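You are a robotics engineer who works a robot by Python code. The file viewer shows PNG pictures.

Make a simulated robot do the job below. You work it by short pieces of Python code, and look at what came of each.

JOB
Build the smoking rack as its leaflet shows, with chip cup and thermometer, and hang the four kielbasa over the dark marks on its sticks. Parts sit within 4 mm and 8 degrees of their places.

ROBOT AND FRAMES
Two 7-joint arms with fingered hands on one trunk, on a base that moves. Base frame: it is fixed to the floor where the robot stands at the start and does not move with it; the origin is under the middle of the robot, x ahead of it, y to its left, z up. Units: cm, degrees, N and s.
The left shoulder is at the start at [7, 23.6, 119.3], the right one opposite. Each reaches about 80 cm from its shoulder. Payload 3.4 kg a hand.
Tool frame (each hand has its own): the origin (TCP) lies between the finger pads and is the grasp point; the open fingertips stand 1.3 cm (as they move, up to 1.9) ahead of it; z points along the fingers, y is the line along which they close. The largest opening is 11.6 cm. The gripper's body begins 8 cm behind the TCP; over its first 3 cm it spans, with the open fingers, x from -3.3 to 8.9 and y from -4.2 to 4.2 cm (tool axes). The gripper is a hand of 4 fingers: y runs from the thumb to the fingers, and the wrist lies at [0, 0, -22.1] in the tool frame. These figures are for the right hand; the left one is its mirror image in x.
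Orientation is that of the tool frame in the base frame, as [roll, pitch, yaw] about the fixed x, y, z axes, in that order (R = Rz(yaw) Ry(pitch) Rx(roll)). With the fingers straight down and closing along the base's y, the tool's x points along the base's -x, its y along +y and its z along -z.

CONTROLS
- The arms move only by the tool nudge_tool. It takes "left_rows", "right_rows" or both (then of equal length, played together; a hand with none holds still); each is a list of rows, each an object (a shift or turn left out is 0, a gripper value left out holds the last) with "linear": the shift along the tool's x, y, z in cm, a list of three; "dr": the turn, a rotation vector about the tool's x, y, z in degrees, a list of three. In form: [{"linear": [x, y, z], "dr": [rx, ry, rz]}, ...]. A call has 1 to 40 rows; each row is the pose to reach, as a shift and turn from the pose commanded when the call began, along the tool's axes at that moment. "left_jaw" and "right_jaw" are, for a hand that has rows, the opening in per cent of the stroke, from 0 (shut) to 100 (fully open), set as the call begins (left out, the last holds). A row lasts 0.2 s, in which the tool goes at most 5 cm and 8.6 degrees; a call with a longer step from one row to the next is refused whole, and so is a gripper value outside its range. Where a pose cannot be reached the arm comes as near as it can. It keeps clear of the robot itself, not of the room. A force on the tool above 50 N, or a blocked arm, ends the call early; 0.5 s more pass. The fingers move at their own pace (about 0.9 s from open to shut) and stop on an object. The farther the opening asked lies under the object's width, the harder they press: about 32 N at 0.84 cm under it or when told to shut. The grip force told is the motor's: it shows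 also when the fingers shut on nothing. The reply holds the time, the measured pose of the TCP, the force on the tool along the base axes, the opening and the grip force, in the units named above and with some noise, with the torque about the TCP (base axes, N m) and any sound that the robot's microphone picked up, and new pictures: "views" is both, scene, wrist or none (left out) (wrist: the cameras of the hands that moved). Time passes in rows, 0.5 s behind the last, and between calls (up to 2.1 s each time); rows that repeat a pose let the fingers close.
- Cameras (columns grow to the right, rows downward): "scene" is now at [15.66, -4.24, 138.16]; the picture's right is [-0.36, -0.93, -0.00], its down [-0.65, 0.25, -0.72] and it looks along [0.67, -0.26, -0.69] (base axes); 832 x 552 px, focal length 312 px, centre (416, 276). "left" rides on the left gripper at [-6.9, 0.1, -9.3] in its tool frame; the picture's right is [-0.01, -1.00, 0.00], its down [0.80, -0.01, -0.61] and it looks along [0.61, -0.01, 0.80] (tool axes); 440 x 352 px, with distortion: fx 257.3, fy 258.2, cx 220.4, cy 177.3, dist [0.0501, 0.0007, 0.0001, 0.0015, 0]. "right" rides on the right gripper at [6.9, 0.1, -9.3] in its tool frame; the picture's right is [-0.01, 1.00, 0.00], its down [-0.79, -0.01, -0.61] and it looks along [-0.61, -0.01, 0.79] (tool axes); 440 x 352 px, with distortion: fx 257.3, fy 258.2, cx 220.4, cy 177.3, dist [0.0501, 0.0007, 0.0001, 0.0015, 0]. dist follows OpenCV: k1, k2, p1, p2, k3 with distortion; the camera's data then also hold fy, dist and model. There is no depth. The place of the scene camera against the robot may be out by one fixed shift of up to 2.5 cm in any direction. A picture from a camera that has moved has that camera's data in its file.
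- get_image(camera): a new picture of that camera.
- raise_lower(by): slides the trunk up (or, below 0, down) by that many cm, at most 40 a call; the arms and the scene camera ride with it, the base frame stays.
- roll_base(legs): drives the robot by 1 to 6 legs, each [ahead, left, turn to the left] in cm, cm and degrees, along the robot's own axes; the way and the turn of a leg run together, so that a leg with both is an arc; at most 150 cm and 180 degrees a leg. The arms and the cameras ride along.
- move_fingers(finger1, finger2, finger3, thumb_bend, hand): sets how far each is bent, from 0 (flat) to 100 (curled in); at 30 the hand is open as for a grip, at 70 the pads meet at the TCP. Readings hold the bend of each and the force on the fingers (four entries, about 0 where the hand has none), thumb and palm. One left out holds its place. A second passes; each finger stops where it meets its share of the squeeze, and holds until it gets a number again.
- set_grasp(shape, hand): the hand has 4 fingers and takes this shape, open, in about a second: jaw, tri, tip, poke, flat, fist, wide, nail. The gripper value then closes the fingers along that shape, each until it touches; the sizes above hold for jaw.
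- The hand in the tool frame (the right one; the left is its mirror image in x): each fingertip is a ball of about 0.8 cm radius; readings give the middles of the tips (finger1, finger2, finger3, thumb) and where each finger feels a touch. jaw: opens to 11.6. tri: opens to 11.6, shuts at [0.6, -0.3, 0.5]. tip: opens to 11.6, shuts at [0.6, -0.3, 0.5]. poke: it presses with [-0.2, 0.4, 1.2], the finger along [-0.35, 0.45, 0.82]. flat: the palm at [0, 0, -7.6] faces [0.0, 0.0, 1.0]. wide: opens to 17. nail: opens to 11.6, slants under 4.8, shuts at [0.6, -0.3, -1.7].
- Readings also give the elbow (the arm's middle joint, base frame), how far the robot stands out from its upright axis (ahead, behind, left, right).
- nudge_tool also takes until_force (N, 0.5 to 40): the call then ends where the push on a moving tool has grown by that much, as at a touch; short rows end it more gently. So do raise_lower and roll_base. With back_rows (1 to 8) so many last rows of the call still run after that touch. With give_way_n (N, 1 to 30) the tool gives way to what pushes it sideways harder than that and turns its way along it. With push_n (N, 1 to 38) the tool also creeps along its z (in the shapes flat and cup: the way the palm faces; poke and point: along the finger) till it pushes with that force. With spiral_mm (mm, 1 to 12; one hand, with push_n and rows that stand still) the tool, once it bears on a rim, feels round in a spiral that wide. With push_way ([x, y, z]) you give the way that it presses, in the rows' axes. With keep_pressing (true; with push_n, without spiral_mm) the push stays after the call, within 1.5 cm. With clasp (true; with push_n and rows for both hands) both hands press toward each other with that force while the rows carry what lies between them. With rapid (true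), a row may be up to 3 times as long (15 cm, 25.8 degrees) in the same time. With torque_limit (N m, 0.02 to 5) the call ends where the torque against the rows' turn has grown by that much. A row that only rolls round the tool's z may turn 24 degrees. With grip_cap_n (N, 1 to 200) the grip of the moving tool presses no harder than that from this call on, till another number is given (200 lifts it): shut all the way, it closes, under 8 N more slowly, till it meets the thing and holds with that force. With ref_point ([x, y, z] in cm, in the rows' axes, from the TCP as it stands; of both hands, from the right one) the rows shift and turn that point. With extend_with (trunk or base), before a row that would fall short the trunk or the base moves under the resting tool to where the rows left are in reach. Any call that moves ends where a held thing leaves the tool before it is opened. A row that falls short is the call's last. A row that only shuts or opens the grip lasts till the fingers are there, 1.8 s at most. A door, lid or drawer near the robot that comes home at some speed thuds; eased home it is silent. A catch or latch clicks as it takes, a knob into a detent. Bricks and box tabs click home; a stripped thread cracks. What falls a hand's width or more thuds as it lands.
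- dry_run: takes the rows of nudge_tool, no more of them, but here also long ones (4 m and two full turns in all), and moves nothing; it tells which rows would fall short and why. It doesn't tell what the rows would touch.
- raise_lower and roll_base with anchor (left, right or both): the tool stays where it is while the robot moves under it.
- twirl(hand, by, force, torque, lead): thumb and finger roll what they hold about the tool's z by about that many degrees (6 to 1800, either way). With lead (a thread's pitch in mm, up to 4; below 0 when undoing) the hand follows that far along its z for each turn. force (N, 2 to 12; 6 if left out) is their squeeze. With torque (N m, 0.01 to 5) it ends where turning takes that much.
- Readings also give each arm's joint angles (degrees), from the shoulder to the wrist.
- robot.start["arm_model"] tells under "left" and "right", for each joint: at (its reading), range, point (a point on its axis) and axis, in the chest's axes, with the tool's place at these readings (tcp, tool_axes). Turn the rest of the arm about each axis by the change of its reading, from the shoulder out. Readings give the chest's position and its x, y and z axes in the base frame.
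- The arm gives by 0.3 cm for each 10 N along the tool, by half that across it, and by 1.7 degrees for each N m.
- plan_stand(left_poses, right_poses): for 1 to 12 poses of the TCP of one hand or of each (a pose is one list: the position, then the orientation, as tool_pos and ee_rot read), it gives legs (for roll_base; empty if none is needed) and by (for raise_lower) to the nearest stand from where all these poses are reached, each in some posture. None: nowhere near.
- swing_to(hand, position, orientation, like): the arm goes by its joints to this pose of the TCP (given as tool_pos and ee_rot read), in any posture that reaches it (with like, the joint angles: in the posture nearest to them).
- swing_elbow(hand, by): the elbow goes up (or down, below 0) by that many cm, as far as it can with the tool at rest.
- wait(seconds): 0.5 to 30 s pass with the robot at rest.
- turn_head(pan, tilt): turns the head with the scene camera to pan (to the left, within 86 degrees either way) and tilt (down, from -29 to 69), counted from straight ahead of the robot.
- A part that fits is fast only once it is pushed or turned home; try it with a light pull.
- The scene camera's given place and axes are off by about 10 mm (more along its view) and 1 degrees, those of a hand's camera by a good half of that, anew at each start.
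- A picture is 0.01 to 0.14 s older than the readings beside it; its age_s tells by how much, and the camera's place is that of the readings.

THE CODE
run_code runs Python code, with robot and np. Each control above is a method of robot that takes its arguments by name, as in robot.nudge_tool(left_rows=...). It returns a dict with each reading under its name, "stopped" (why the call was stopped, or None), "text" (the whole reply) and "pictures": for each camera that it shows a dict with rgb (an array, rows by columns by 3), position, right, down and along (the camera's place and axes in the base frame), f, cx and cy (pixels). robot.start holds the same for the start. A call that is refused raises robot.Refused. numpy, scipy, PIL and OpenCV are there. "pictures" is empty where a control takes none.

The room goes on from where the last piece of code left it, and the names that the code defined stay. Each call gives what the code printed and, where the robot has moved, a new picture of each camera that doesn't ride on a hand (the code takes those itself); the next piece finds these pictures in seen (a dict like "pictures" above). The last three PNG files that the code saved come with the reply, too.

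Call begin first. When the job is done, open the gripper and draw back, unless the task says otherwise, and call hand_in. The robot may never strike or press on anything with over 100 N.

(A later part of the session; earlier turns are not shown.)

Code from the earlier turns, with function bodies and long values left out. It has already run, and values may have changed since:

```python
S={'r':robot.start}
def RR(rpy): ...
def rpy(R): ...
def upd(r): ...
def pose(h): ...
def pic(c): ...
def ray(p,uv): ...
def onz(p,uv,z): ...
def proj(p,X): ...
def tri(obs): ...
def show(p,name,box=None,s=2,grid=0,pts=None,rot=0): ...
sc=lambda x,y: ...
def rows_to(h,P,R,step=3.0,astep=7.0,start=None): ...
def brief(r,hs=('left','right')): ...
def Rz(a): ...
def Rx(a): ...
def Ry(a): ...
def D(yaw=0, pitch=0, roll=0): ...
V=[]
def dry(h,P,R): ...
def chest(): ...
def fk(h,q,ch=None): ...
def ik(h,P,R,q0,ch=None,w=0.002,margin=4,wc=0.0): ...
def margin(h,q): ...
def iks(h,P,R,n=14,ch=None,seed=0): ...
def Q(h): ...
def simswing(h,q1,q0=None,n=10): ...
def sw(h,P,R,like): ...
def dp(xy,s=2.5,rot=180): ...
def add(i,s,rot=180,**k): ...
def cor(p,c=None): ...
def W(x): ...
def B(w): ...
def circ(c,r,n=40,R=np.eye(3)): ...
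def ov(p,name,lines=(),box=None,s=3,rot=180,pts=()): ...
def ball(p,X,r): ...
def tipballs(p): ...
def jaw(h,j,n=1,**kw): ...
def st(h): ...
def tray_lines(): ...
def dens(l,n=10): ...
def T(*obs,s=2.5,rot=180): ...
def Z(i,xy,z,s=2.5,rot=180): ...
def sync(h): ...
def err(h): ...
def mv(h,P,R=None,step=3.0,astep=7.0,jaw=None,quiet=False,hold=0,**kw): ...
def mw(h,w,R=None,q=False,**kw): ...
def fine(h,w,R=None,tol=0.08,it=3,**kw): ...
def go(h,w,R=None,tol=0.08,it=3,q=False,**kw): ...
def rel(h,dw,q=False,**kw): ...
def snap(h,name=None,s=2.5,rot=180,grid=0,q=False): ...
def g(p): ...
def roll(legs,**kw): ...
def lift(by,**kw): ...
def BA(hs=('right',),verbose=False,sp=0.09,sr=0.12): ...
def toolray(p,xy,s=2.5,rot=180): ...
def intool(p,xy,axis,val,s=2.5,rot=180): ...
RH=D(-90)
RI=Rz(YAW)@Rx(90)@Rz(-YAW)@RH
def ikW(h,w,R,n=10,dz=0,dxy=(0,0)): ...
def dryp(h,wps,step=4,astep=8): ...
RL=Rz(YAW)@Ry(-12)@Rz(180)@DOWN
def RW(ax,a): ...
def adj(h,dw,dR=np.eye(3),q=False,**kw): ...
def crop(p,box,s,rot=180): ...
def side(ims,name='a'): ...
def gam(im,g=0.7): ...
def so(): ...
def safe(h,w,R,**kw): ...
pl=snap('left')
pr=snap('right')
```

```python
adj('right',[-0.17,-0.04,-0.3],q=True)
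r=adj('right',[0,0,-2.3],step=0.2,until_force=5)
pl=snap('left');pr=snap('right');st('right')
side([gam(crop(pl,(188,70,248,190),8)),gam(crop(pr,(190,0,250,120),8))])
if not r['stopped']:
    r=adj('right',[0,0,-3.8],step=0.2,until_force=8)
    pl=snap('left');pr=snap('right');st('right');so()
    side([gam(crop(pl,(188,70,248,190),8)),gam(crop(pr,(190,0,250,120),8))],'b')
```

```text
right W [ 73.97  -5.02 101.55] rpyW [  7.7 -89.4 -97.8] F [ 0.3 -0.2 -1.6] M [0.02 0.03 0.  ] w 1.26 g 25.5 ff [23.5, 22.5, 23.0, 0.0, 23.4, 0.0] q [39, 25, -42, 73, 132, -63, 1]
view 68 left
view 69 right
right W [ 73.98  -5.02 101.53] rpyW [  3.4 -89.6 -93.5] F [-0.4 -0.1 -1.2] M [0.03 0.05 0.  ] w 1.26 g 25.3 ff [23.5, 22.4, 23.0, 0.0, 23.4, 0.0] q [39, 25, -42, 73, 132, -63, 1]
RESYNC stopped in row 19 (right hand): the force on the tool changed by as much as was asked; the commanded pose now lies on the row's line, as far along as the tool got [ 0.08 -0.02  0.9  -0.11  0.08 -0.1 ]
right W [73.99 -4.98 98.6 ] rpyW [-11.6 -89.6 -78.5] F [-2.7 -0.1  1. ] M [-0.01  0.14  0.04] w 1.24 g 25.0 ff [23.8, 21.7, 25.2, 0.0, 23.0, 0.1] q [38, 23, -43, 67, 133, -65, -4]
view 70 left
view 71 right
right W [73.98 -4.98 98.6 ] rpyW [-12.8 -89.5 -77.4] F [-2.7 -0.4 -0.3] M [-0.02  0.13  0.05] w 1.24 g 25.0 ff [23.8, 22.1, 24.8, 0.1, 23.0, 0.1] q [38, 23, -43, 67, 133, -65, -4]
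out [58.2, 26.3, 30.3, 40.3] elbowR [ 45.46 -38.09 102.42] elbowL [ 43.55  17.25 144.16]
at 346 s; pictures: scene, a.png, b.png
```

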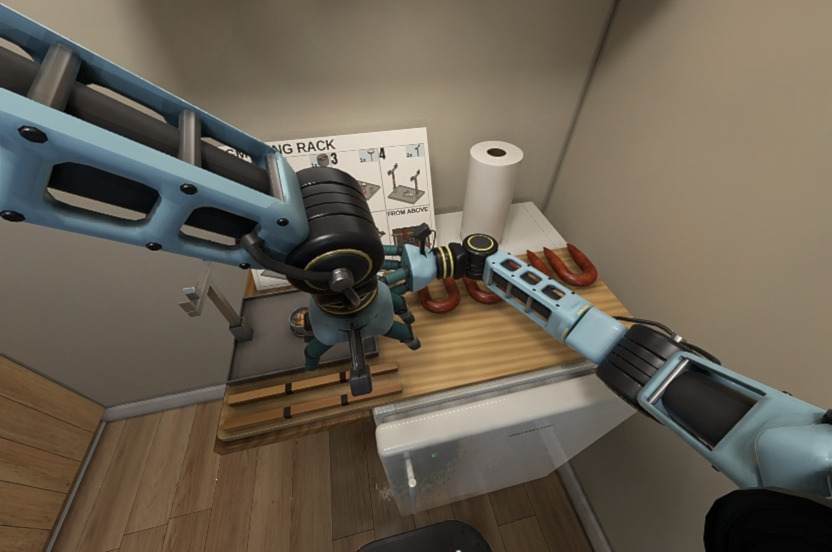

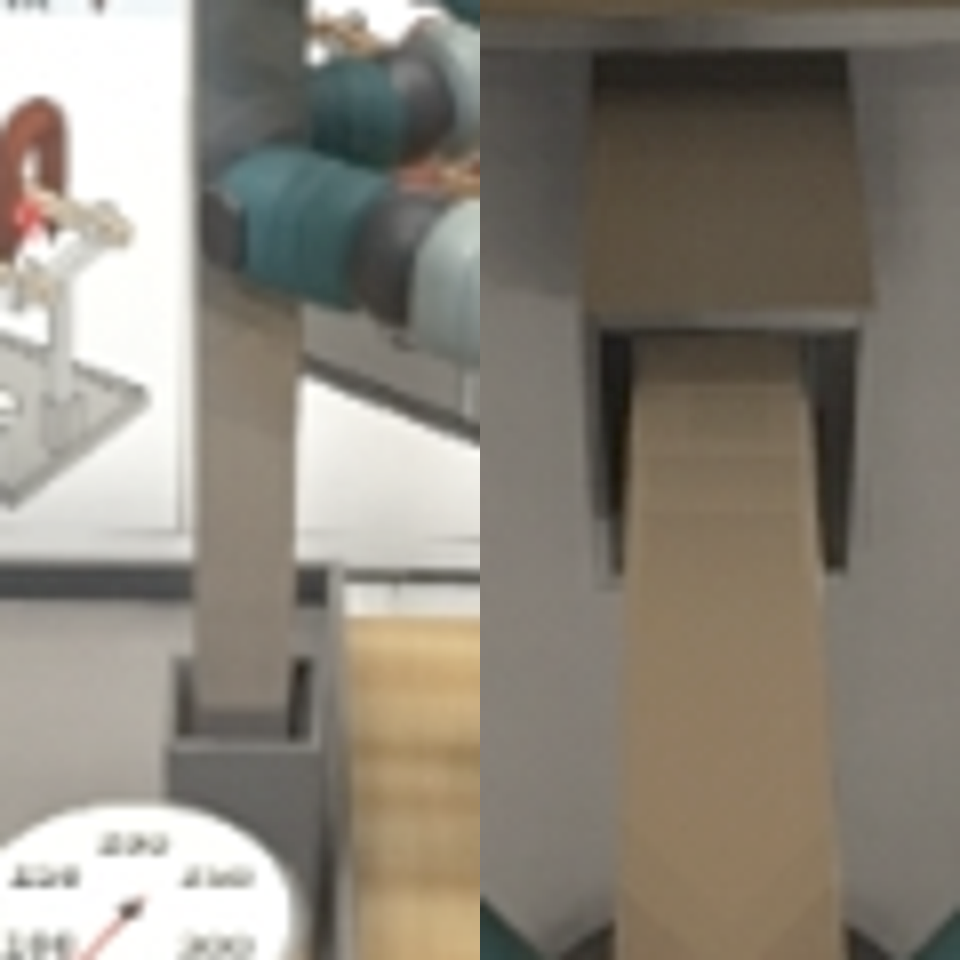

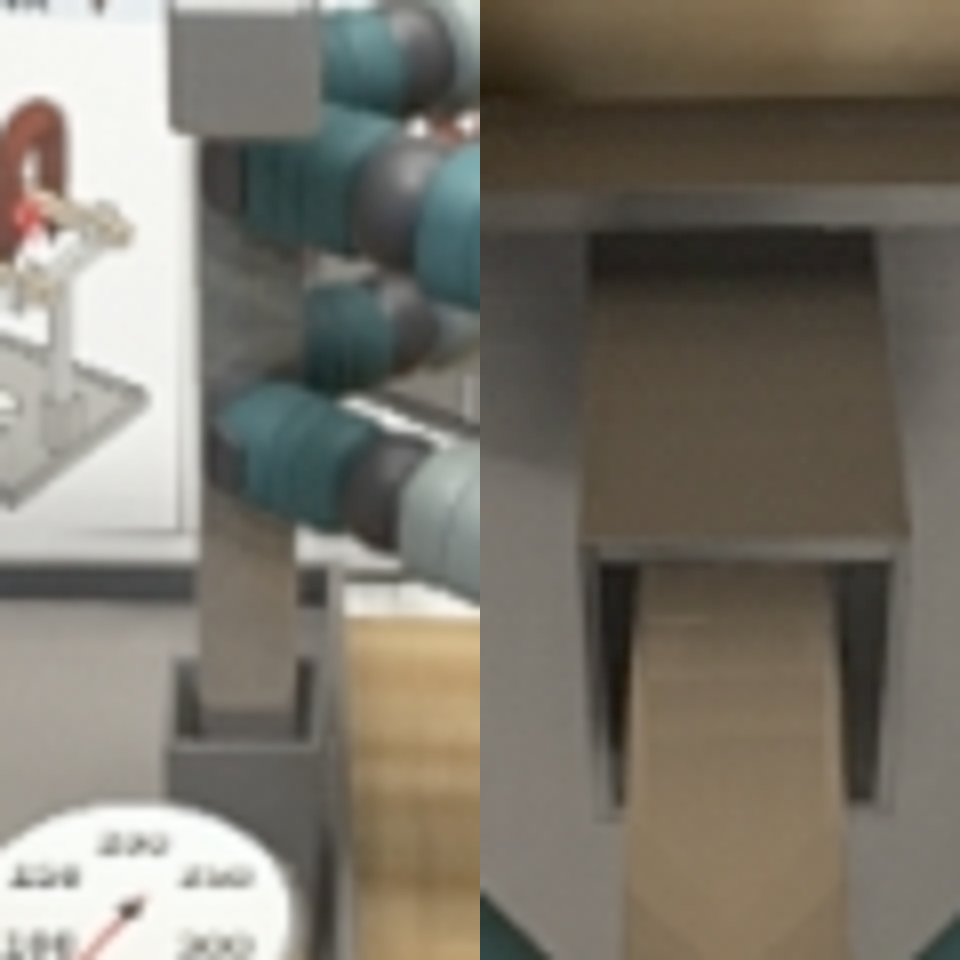

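```python
adj('right',[-0.12,0,0.05],q=True)
r=adj('right',[0,0,-0.8],step=0.1,until_force=8)
jaw('right',28,4);st('right')
adj('right',[0,-3.5,0.4],step=1,until_force=4)
adj('right',[-2,-5,8],step=2)
mw('left',[56,7,110],D(170))
pl=snap('left','a')
```

```text
RESYNC stopped in row 5 (right hand): the force on the tool changed by as much as was asked; the commanded pose now lies on the row's line, as far along as the tool got [-0.1   0.1   0.63  0.22 -0.41 -0.1 ]
right W [73.77 -4.88 98.48] rpyW [  28.1  -89.3 -118.3] F [0.4 0.5 0.6] M [ 0.02 -0.09  0.04] w 1.25 g 25.3 ff [23.3, 24.2, 23.8, 0.0, 23.2, 0.0] q [38, 23, -43, 68, 133, -64, -5]
right W [73.67 -4.9  98.43] rpyW [  21.6  -89.3 -111.8] F [ 1.  -0.1  0. ] M [ 0.    0.   -0.06] w 3.3 g 0.0 ff [0.1, 0.1, 0.0, 0.1, 0.1, 0.1] q [37, 23, -43, 68, 133, -64, -5]
right W [73.72 -8.47 98.74] rpyW [  20.9  -89.3 -111.1] F [ 0.7  0.1 -0.3] M [-0.01 -0.02 -0.02] w 3.27 g 0.0 ff [0.0, 0.0, 0.0, 0.0, 0.0, 0.0] q [36, 27, -41, 69, 134, -68, -4]
right W [ 71.82 -13.59 106.67] rpyW [  22.9  -89.5 -112.7] F [-0.  -0.4  0.1] M [0.02 0.   0.  ] w 3.27 g 0.1 ff [0.0, 0.0, 0.1, 0.0, 0.1, 0.0] q [36, 40, -36, 85, 138, -67, 6]
left W [ 55.88   6.99 110.15] rpyW [-179.8   -0.1   -9.9] F [-0.5 -0.1  0.2] M [-0.01  0.04 -0.01] w 11.58 g 0.0 ff [0.0, 0.0, 0.1, 0.0, 0.0, 0.0] q [149, 38, -128, 126, -51, 72, 146]
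view 72 left
at 356 s; pictures: scene, a.png
```

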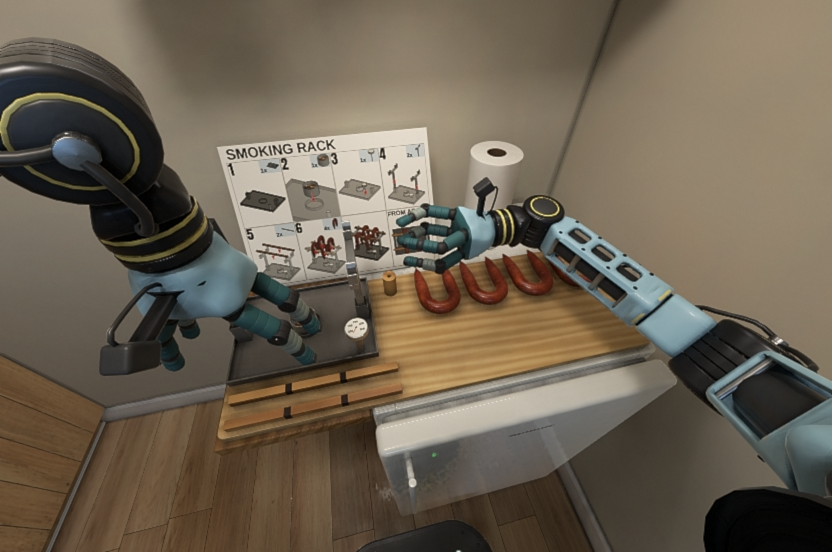

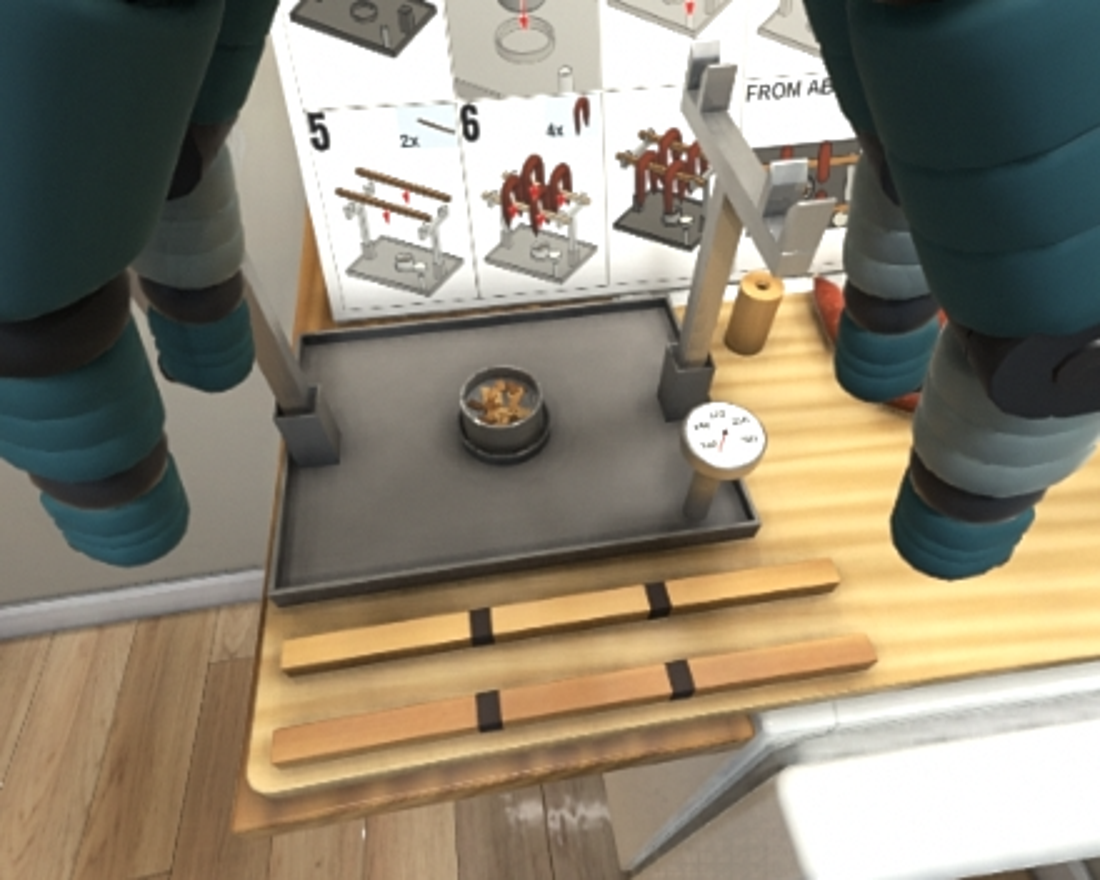

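```python
mw('right',[68,-22,108],RI)
safe('left',[56,9,103],D(90),astep=8);so()
p=snap('left','a')
safe('left',[56,5,110],D(0),astep=8)
safe('left',[56,1,103],D(-90),astep=8);so()
p=snap('left','b')
safe('left',[57,3,110],D(-90),astep=8)
safe('left',[72,5,116],D(-90),astep=8);so()
p=snap('left','c')
```

```text
right W [ 67.96 -22.28 108.16] rpyW [ 91.1 -89.9 179. ] F [-0.1  0.3  0.2] M [0.   0.   0.01] w 3.27 g 0.0 ff [0.0, 0.0, 0.0, 0.0, 0.1, 0.0] q [26, 53, -26, 91, 146, -74, 5]
10 every row is in reach
left W [ 55.85   9.26 103.16] rpyW [-179.9    0.3  -90. ] F [ 0.6  0.1 -0.4] M [ 0.   -0.03  0.03] w 11.58 g 0.2 ff [0.1, 0.1, 0.0, 0.0, 0.0, 0.1] q [133, 46, -126, 132, -70, 71, 73]
out [53.0, 26.3, 49.1, 52.0] elbowR [ 37.76 -50.55 107.11] elbowL [ 44.48  36.09 134.24]
view 73 left
12 every row is in reach
left W [ 55.92   5.24 110.06] rpyW [ 179.7    0.2 -180. ] F [-0.3 -0.2  0. ] M [ 0.01  0.01 -0.02] w 11.58 g 0.0 ff [0.0, 0.0, 0.0, 0.0, 0.1, 0.1] q [127, 42, -106, 125, -63, 84, -13]
12 every row is in reach
left W [ 55.89   1.14 103.06] rpyW [179.9  -0.3  90.3] F [-0.3  1.2 -0.2] M [-0.01 -0.    0.01] w 11.58 g 0.0 ff [0.0, 0.0, 0.1, 0.0, 0.0, 0.0] q [111, 34, -103, 124, -76, 80, -93]
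out [53.0, 26.3, 42.9, 52.0] elbowR [ 37.77 -50.36 107.08] elbowL [ 51.12  30.78 129.66]
view 74 left
2 every row is in reach
left W [ 56.94   3.16 110.29] rpyW [179.6  -0.1  89.9] F [-0.8  1.1  0.9] M [-0.02 -0.02  0.02] w 11.58 g 0.0 ff [0.1, 0.0, 0.1, 0.0, 0.0, 0.1] q [118, 39, -97, 120, -66, 88, -100]
5 every row is in reach
left W [ 71.85   5.37 116.13] rpyW [179.7  -0.1  89.9] F [-0.1 -0.4  0.2] M [-0.01 -0.01  0.  ] w 11.58 g 0.1 ff [0.0, 0.1, 0.0, 0.0, 0.0, 0.1] q [116, 27, -97, 80, -68, 99, -127]
out [58.3, 26.3, 40.1, 52.1] elbowR [ 37.82 -50.36 107.05] elbowL [ 51.35  27.88 132.31]
view 75 left
at 371 s; pictures: scene, a.png, b.png, c.png
```

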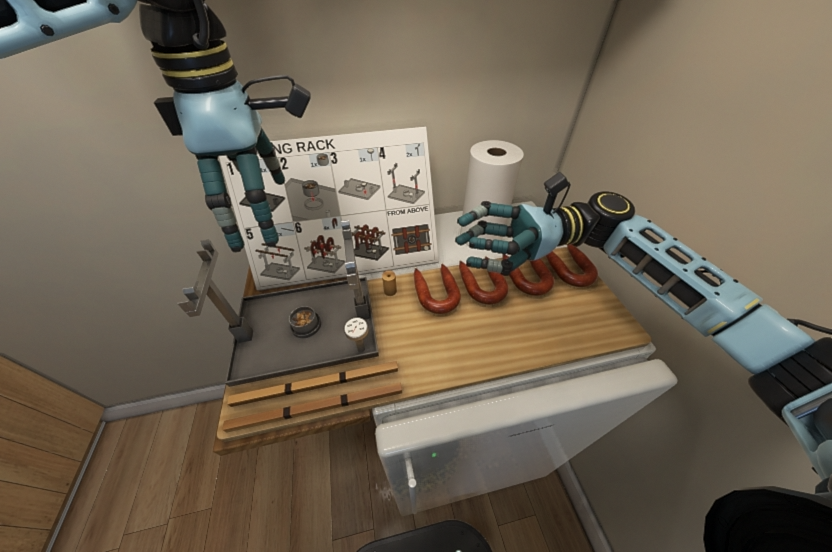

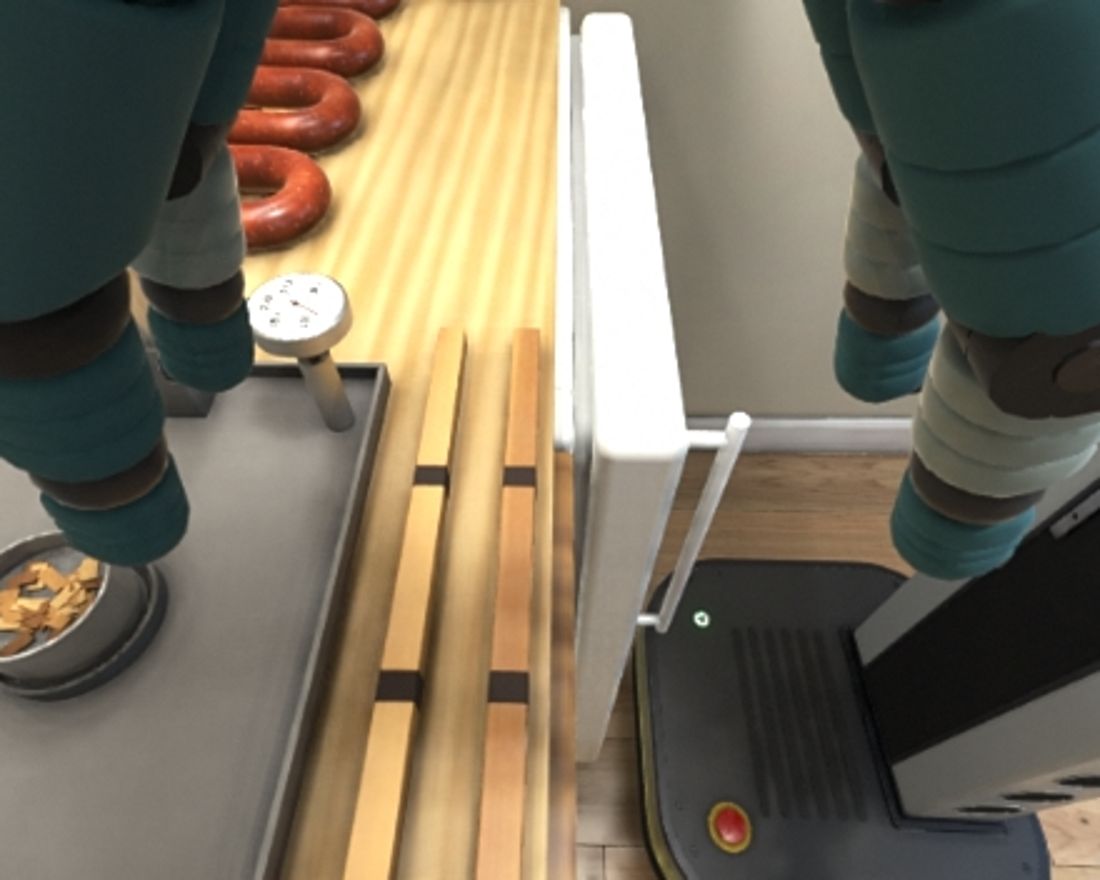

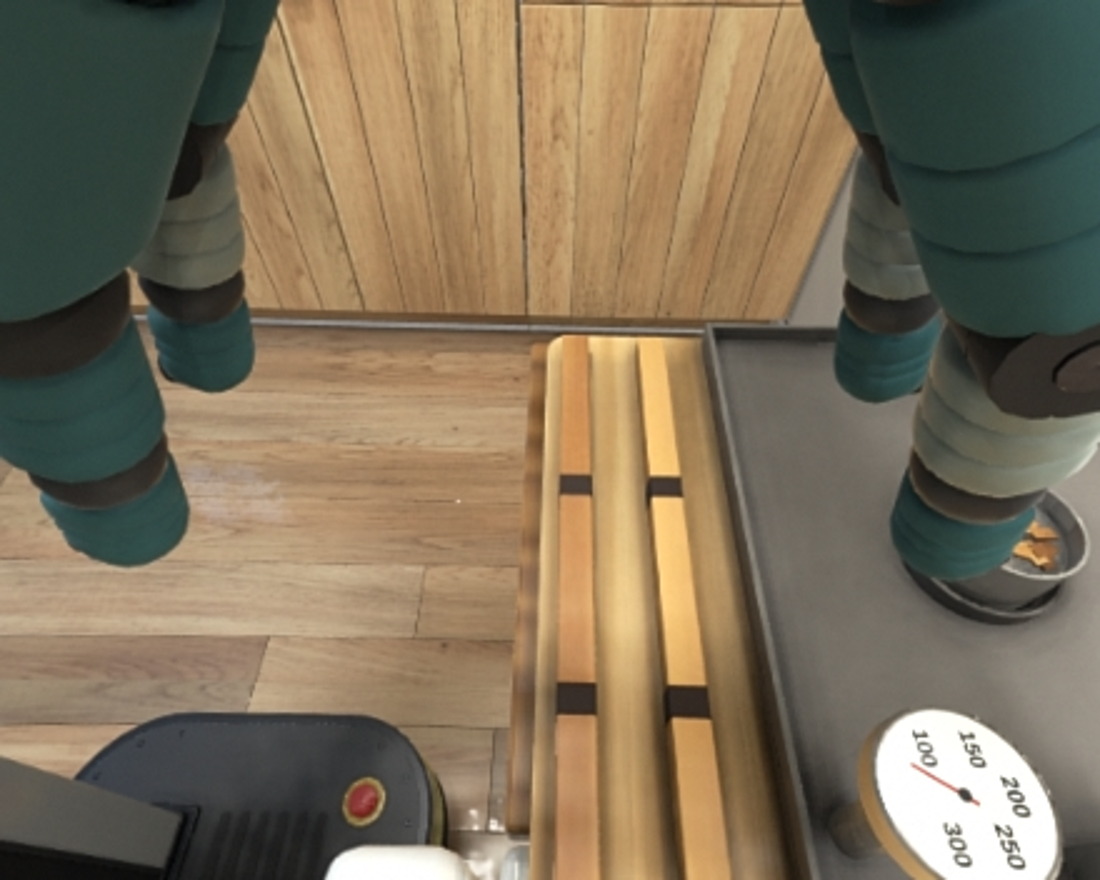

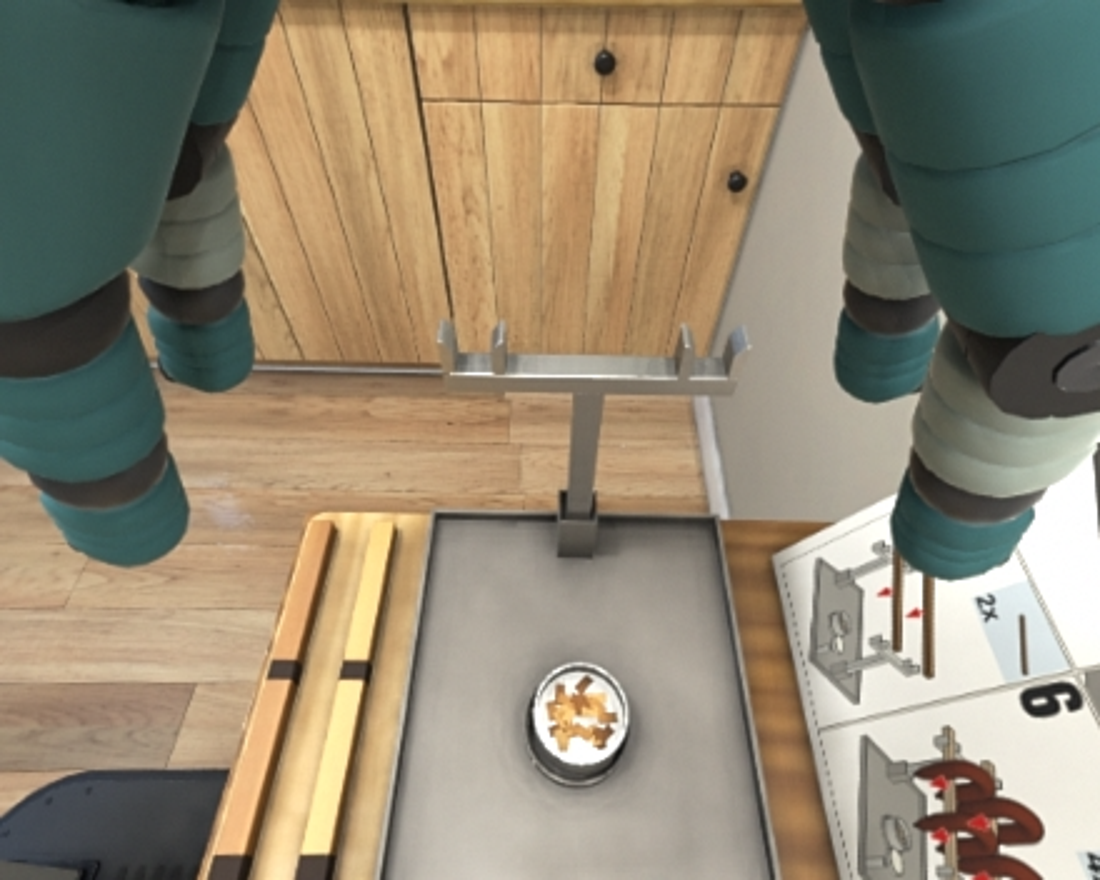

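```python
add(54,2.5,FL=(541,558),BL=(551,288),sockL=(590,320),mBL=(892,658),mFL=(961,812),eBL=(568.5,652),eFL=(570.5,799))
add(64,2.5,BR=(577,349),FR=(586,605),sockR=(546,394),dial2=(511,459),mBL=(157,680),mBR=(409,682),mFL=(91,803),mFR=(385,802),eBR=(667,686),eFR=(684.5,808))
add(72,2.5,BL=(300,335),BR=(668,294),FL=(271,594),FR=(760,522),dial2=(724,432),mBL=(481,621),mBR=(657,595),mFL=(488,706),mFR=(680,675),eBL=(283,652),eBR=(836,572),eFL=(273,749),eFR=(872,648))
add(73,2.5,FR=(386,364),dial2=(295,303),mBR=(430,475),mBL=(397,686),mFR=(518,476),mFL=(508,687),eBR=(451,328),eFR=(526,328))
add(74,2.5,FL=(706,324),dial2=(965,795),mBL=(666,486),mBR=(690,701),mFL=(575,484),mFR=(576,698),eBL=(650,338),eFL=(575,336))
add(75,2.5,FL=(432,510),BL=(719,515),mBL=(354,669),mFL=(283,668),eBL=(383,521),eFL=(320,520))
add(47,2.5,FL=(343,297),BL=(603,265),FR=(417,553),dial2=(431,338),mBL=(298,375),mBR=(311,469),mFR=(200,493),eBR=(333,655),eFR=(178,706))
add(53,2.5,sockL=(549,50));add(52,2.5,mBL=(607,124),mFL=(697,122));add(65,2.5,sockR=(538,48))
PT=BA(('right','left'))
for n,x in PT.items(): print(n,W(x))
```

```text
rms 0.6397632992092156
right [ 0.07 -0.41  1.05  0.1   0.04  0.38]
left [-0.16 -0.51  0.13  0.09  0.32 -0.36]
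sd [0.06 0.06 0.06 0.11 0.11 0.09 0.09 0.1  0.08 0.15 0.16 0.13]
view sd [0.05 0.05 0.05 0.04 0.05 0.05]
BL [83.1  19.87 88.11]
BR [83.05 -5.91 88.27]
FL [64.34 19.97 88.17]
FR [64.32 -5.88 88.18]
cup [ 71.11 -10.47  89.61]
dial [ 79.06 -10.62  94.09]
dial2 [65.99 -3.   94.59]
eBL [61.2  19.09 87.94]
eBR [61.22 -8.79 87.84]
eFL [57.16 19.08 88.04]
eFR [57.27 -8.86 87.74]
mBL [61.2   9.67 88.  ]
mBR [61.2   0.69 88.  ]
mFL [57.2   9.68 88.04]
mFR [57.23  0.68 87.96]
p1b [ 69.25 -18.71  87.98]
p1eb [ 63.4  -33.95  87.9 ]
p1ef [ 62.06 -33.96  87.74]
p1f [ 56.16 -18.58  88.13]
p2eb [ 63.31 -37.67  88.11]
p2ef [ 61.99 -37.71  88.05]
ring [73.64  7.07 87.92]
sockL [73.63 18.2  91.84]
sockR [73.69 -4.11 91.72]
tube [66.04 -2.91 91.83]
at 371 s; pictures: none, as the robot has not moved
```

```python
print('stick F',Z(74,(556,698),88),Z(74,(596,698),88),'B',Z(74,(670,701),88),Z(74,(710,701),88))
print('stick B v46',Z(46,(372,786),88),Z(46,(364,873),88))
print('post lying:');
for xy in [(125,848),(163,848),(274,841),(312,840),(812,834),(851,833),(959,838),(993,836),(160,760),(135,839),(960,750),(990,826)]: print(xy,Z(49,xy,88.0))
for xy in [(631,646),(629,654),(645,663),(689,646),(691,662),(637,730),(652,714),(695,713),(697,730)]: print(xy,Z(13,xy,88.0))
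def onv(i,xy,v,s=2.5,rot=180):
    o,d=ray(cor(V[i]),dp(xy,s,rot));o=W(o);d=W(d);return o+d*(v-o[1])/d[1]
def onu(i,xy,u,s=2.5,rot=180):
    o,d=ray(cor(V[i]),dp(xy,s,rot));o=W(o);d=W(d);return o+d*(u-o[0])/d[0]
show(V[75],'a',(130,180,280,240),8,rot=180)
for xy in [(443,374),(737,379),(446,391),(734,394)]: print(onv(75,xy,17.5))
```

```text
stick F [56.48  0.56 88.  ] [57.9   0.59 88.  ] B [60.52  0.56 88.  ] [61.93  0.61 88.  ]
stick B v46 [61.86  0.7  88.  ] [60.44  0.62 88.  ]
post lying:
(125, 848) [ 69.32 -17.43  88.  ]
(163, 848) [ 68.76 -17.41  88.  ]
(274, 841) [ 67.12 -17.44  88.  ]
(312, 840) [ 66.55 -17.43  88.  ]
(812, 834) [ 58.89 -17.42  88.  ]
(851, 833) [ 58.3  -17.44  88.  ]
(959, 838) [ 56.71 -17.4   88.  ]
(993, 836) [ 56.2  -17.44  88.  ]
(160, 760) [ 69.26 -18.6   88.  ]
(135, 839) [ 69.22 -17.54  88.  ]
(960, 750) [ 56.2  -18.59  88.  ]
(990, 826) [ 56.19 -17.56  88.  ]
(631, 646) [ 69.26 -15.64  88.  ]
(629, 654) [ 68.99 -15.54  88.  ]
(645, 663) [ 68.68 -16.05  88.  ]
(689, 646) [ 69.23 -17.63  88.  ]
(691, 662) [ 68.69 -17.62  88.  ]
(637, 730) [ 66.61 -15.56  88.  ]
(652, 714) [ 67.07 -16.1   88.  ]
(695, 713) [ 67.08 -17.49  88.  ]
(697, 730) [ 66.58 -17.47  88.  ]
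[ 67.2   17.5  103.97]
[ 80.2   17.5  103.97]
[ 67.19  17.5  102.84]
[ 80.31  17.5  102.97]
at 371 s; pictures: a.png
```

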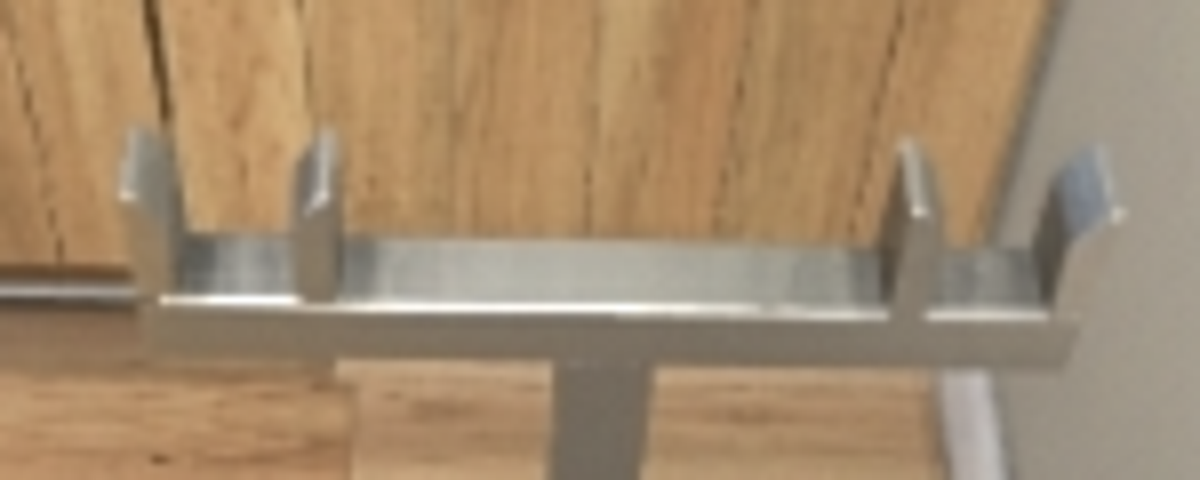

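```python
safe('left',[57,5.2,112],D(-90),jaw=19)
safe('left',[57.1,5.18,96],D(-90))
r=go('left',[57.1,5.18,90.3],D(-90),step=1.5,until_force=3,it=2);print(S['r']['left_fingertips'])
p=snap('left');ov(p,'a',tipballs(p)+[dens([p['tp']+p['tR']@[x,0,2.3] for x in(-4,14)])],s=2.5)
```

```text
4 every row is in reach
left W [ 56.88   5.23 112.11] rpyW [179.7  -0.2  90.2] F [-0.2  0.3 -0.2] M [-0.    0.01  0.  ] w 2.05 g 0.0 ff [0.0, 0.0, 0.0, 0.1, 0.1, 0.0] q [120, 43, -96, 121, -64, 91, -102]
5 every row is in reach
left W [57.22  5.19 96.12] rpyW [179.7  -0.1  90. ] F [-0.6  1.   0.2] M [0.02 0.05 0.01] w 2.22 g 0.0 ff [0.1, 0.0, 0.1, 0.0, 0.0, 0.1] q [105, 41, -111, 126, -88, 74, -97]
left W [56.94  5.16 90.25] rpyW [179.7  -0.2  90. ] F [-0.2  0.2  0.1] M [-0.02  0.03  0.  ] w 2.22 g 0.2 ff [0.1, 0.0, 0.0, 0.0, 0.0, 0.0] q [98, 39, -116, 123, -97, 69, -95]
[[-1.88, 1.83, 0.54], [1.91, 1.96, 0.49], [1.91, -1.91, 0.47], [-1.86, -1.84, 0.5]]
view 76 left
at 379 s; pictures: scene, a.png
```

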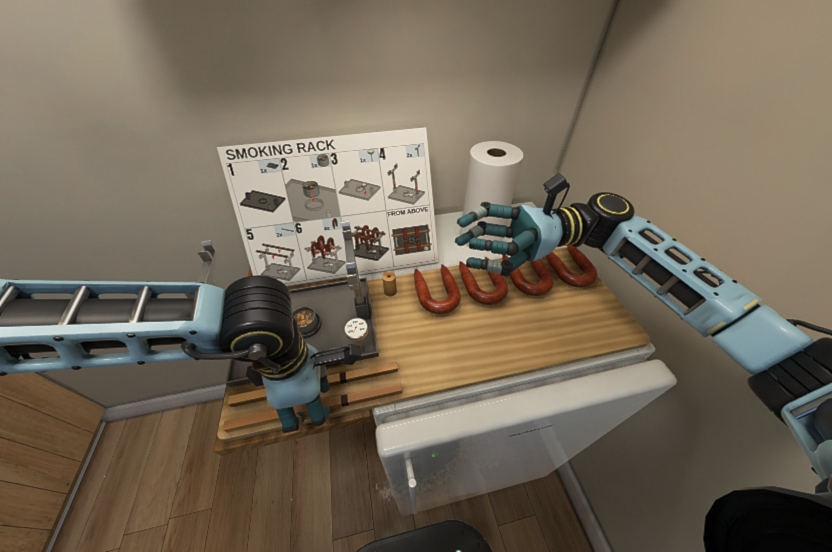

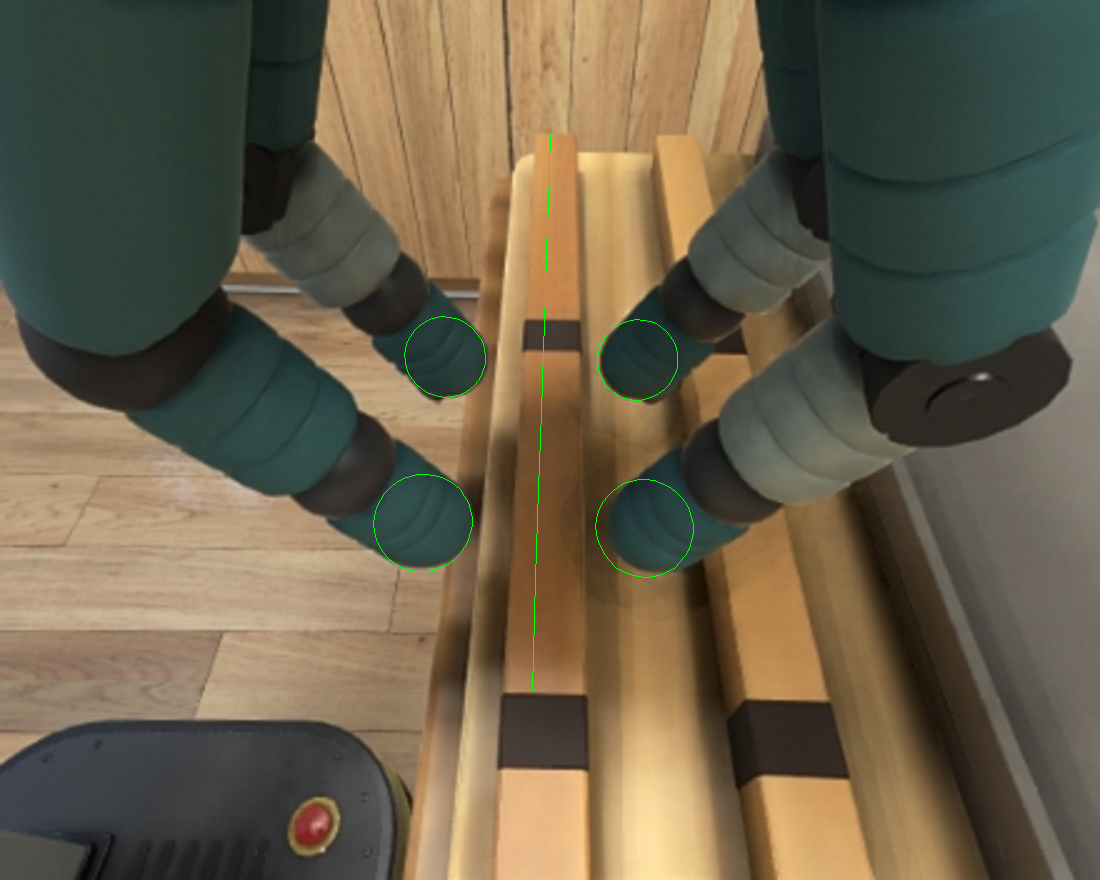

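```python
r=rel('left',[0.03,0,-2.15],step=0.25,until_force=2.5);print(S['r'].get('left_touch'))
p=snap('left','a')
if pose('left')[0][2]<88.4:
    jaw('left',0,1,grip_cap_n=15);upd(robot.wait(seconds=1));st('left');print(S['r']['left_fingertips'],S['r'].get('left_touch'))
    p=snap('left','b')
```

```text
left W [57.09  5.29 88.2 ] rpyW [179.7  -0.1  90.1] F [0.5 0.4 0.1] M [-0.03  0.05 -0.02] w 2.22 g 0.0 ff [0.0, 0.0, 0.1, 0.0, 0.2, 0.1] q [95, 38, -118, 122, -100, 67, -95]
None
view 77 left
left W [57.07  5.28 88.18] rpyW [179.7  -0.1  90.2] F [-0.2 -0.9 -0.8] M [0.03 0.   0.  ] w 1.14 g 15.1 ff [13.4, 13.0, 12.8, 0.0, 13.5, 0.0] q [95, 38, -118, 122, -100, 67, -95]
[[-1.86, 1.17, 0.33], [1.86, 1.33, 0.48], [1.91, -1.19, 0.48], [-1.93, -1.23, 0.46]] [[-1.87, 0.74, 0.44], [1.85, 0.7, 0.36], [1.98, -0.76, 0.36], [-1.92, -0.82, 0.45]]
view 78 left
at 385 s; pictures: scene, a.png, b.png
```

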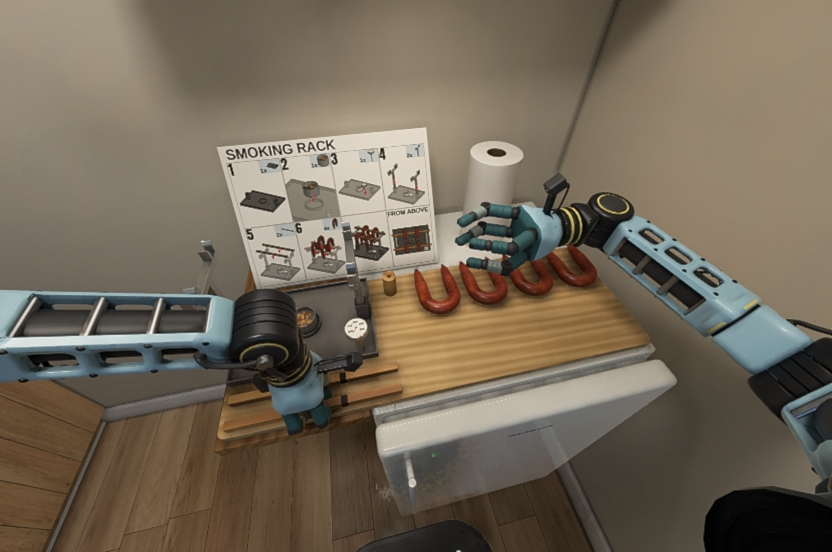

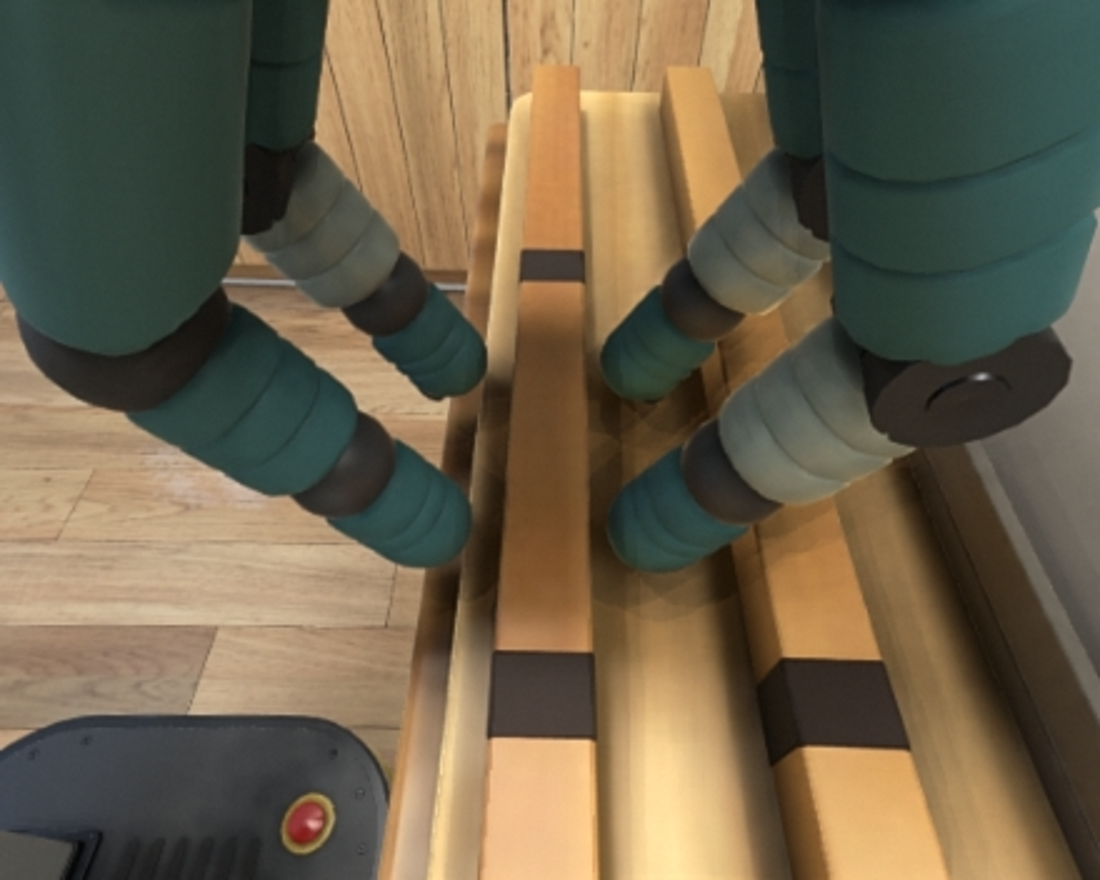

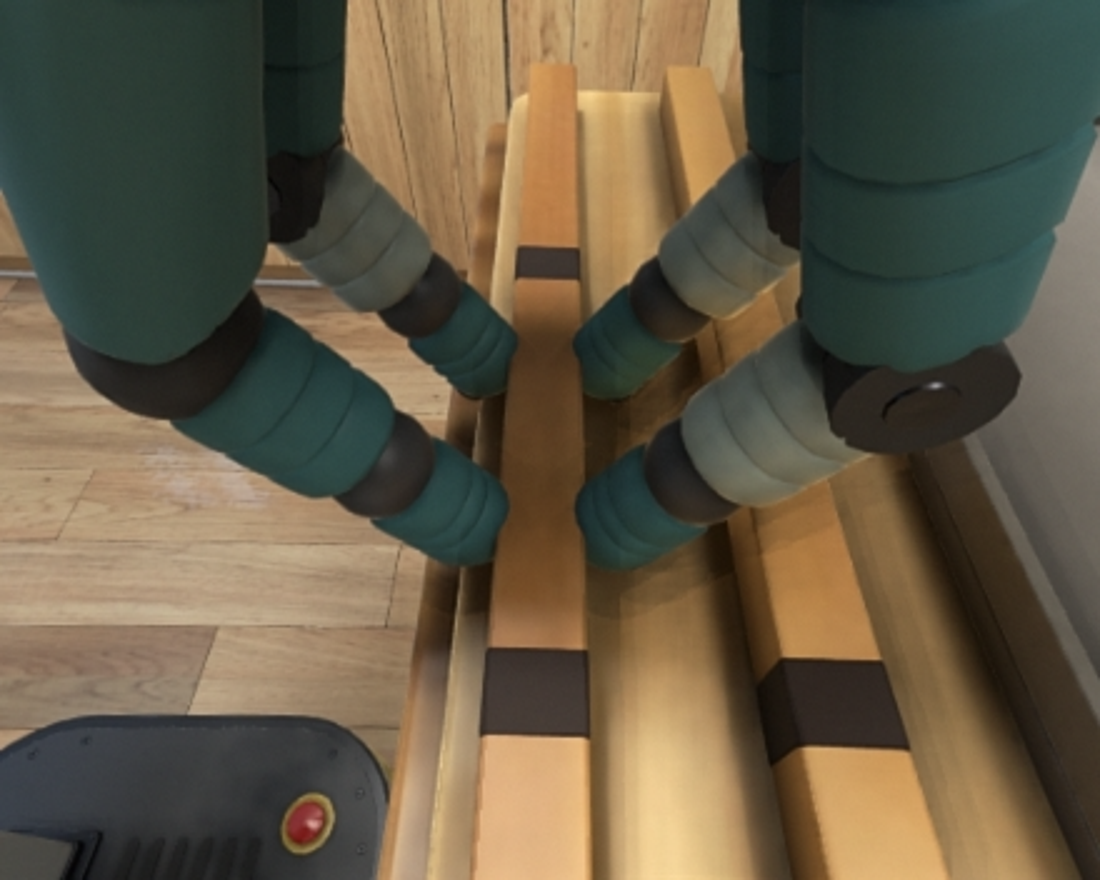

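```python
rel('left',[0,0,2],step=0.5,q=True)
safe('left',[58,7,110],D(-90))
r=dryp('left',[([78.85,7.1,110],D(-90)),([78.85,7.1,105.2],D(-90))])
mw('left',[78.85,7.1,109],D(-90));so()
safe('right',[76,-16,109],RI)
safe('right',[78.9,-14.5,107],RI);so()
pl=snap('left','a');pr=snap('right','b')
```

```text
6 every row is in reach
left W [ 57.85   7.41 109.78] rpyW [179.7   0.   90.1] F [-0.2 -0.7 -0.7] M [-0.02 -0.   -0.04] w 1.15 g 14.9 ff [13.1, 13.0, 12.9, 0.0, 13.1, 0.1] q [118, 47, -99, 123, -68, 90, -105]
8 every row is in reach
left W [ 78.53   7.56 109.19] rpyW [179.8  -0.1  90.1] F [-0.5  0.4 -0.5] M [ 0.03  0.   -0.01] w 1.15 g 15.0 ff [13.0, 12.7, 12.8, 0.0, 13.0, 0.0] q [108, 22, -102, 64, -73, 93, -139]
out [62.8, 26.3, 38.3, 52.1] elbowR [ 37.68 -50.4  107.15] elbowL [ 53.47  25.43 129.02]
3 every row is in reach
right W [ 75.78 -16.04 108.79] rpyW [-15.5 -89.8 -74.3] F [ 0.9 -1.2  1. ] M [-0.    0.01  0.02] w 3.27 g 0.1 ff [0.0, 0.0, 0.1, 0.0, 0.1, 0.0] q [44, 36, -34, 72, 136, -75, 8]
1 every row is in reach
right W [ 78.78 -14.44 107.08] rpyW [-18.1 -89.9 -71.7] F [-0.4  0.6  0.1] M [ 0.01 -0.01  0.02] w 3.27 g 0.0 ff [0.1, 0.0, 0.1, 0.0, 0.1, 0.0] q [49, 28, -36, 59, 134, -78, 4]
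out [63.8, 26.3, 38.4, 42.4] elbowR [ 48.21 -40.66 106.94] elbowL [ 53.5   25.39 129.03]
view 79 left
view 80 right
at 393 s; pictures: scene, a.png, b.png
```

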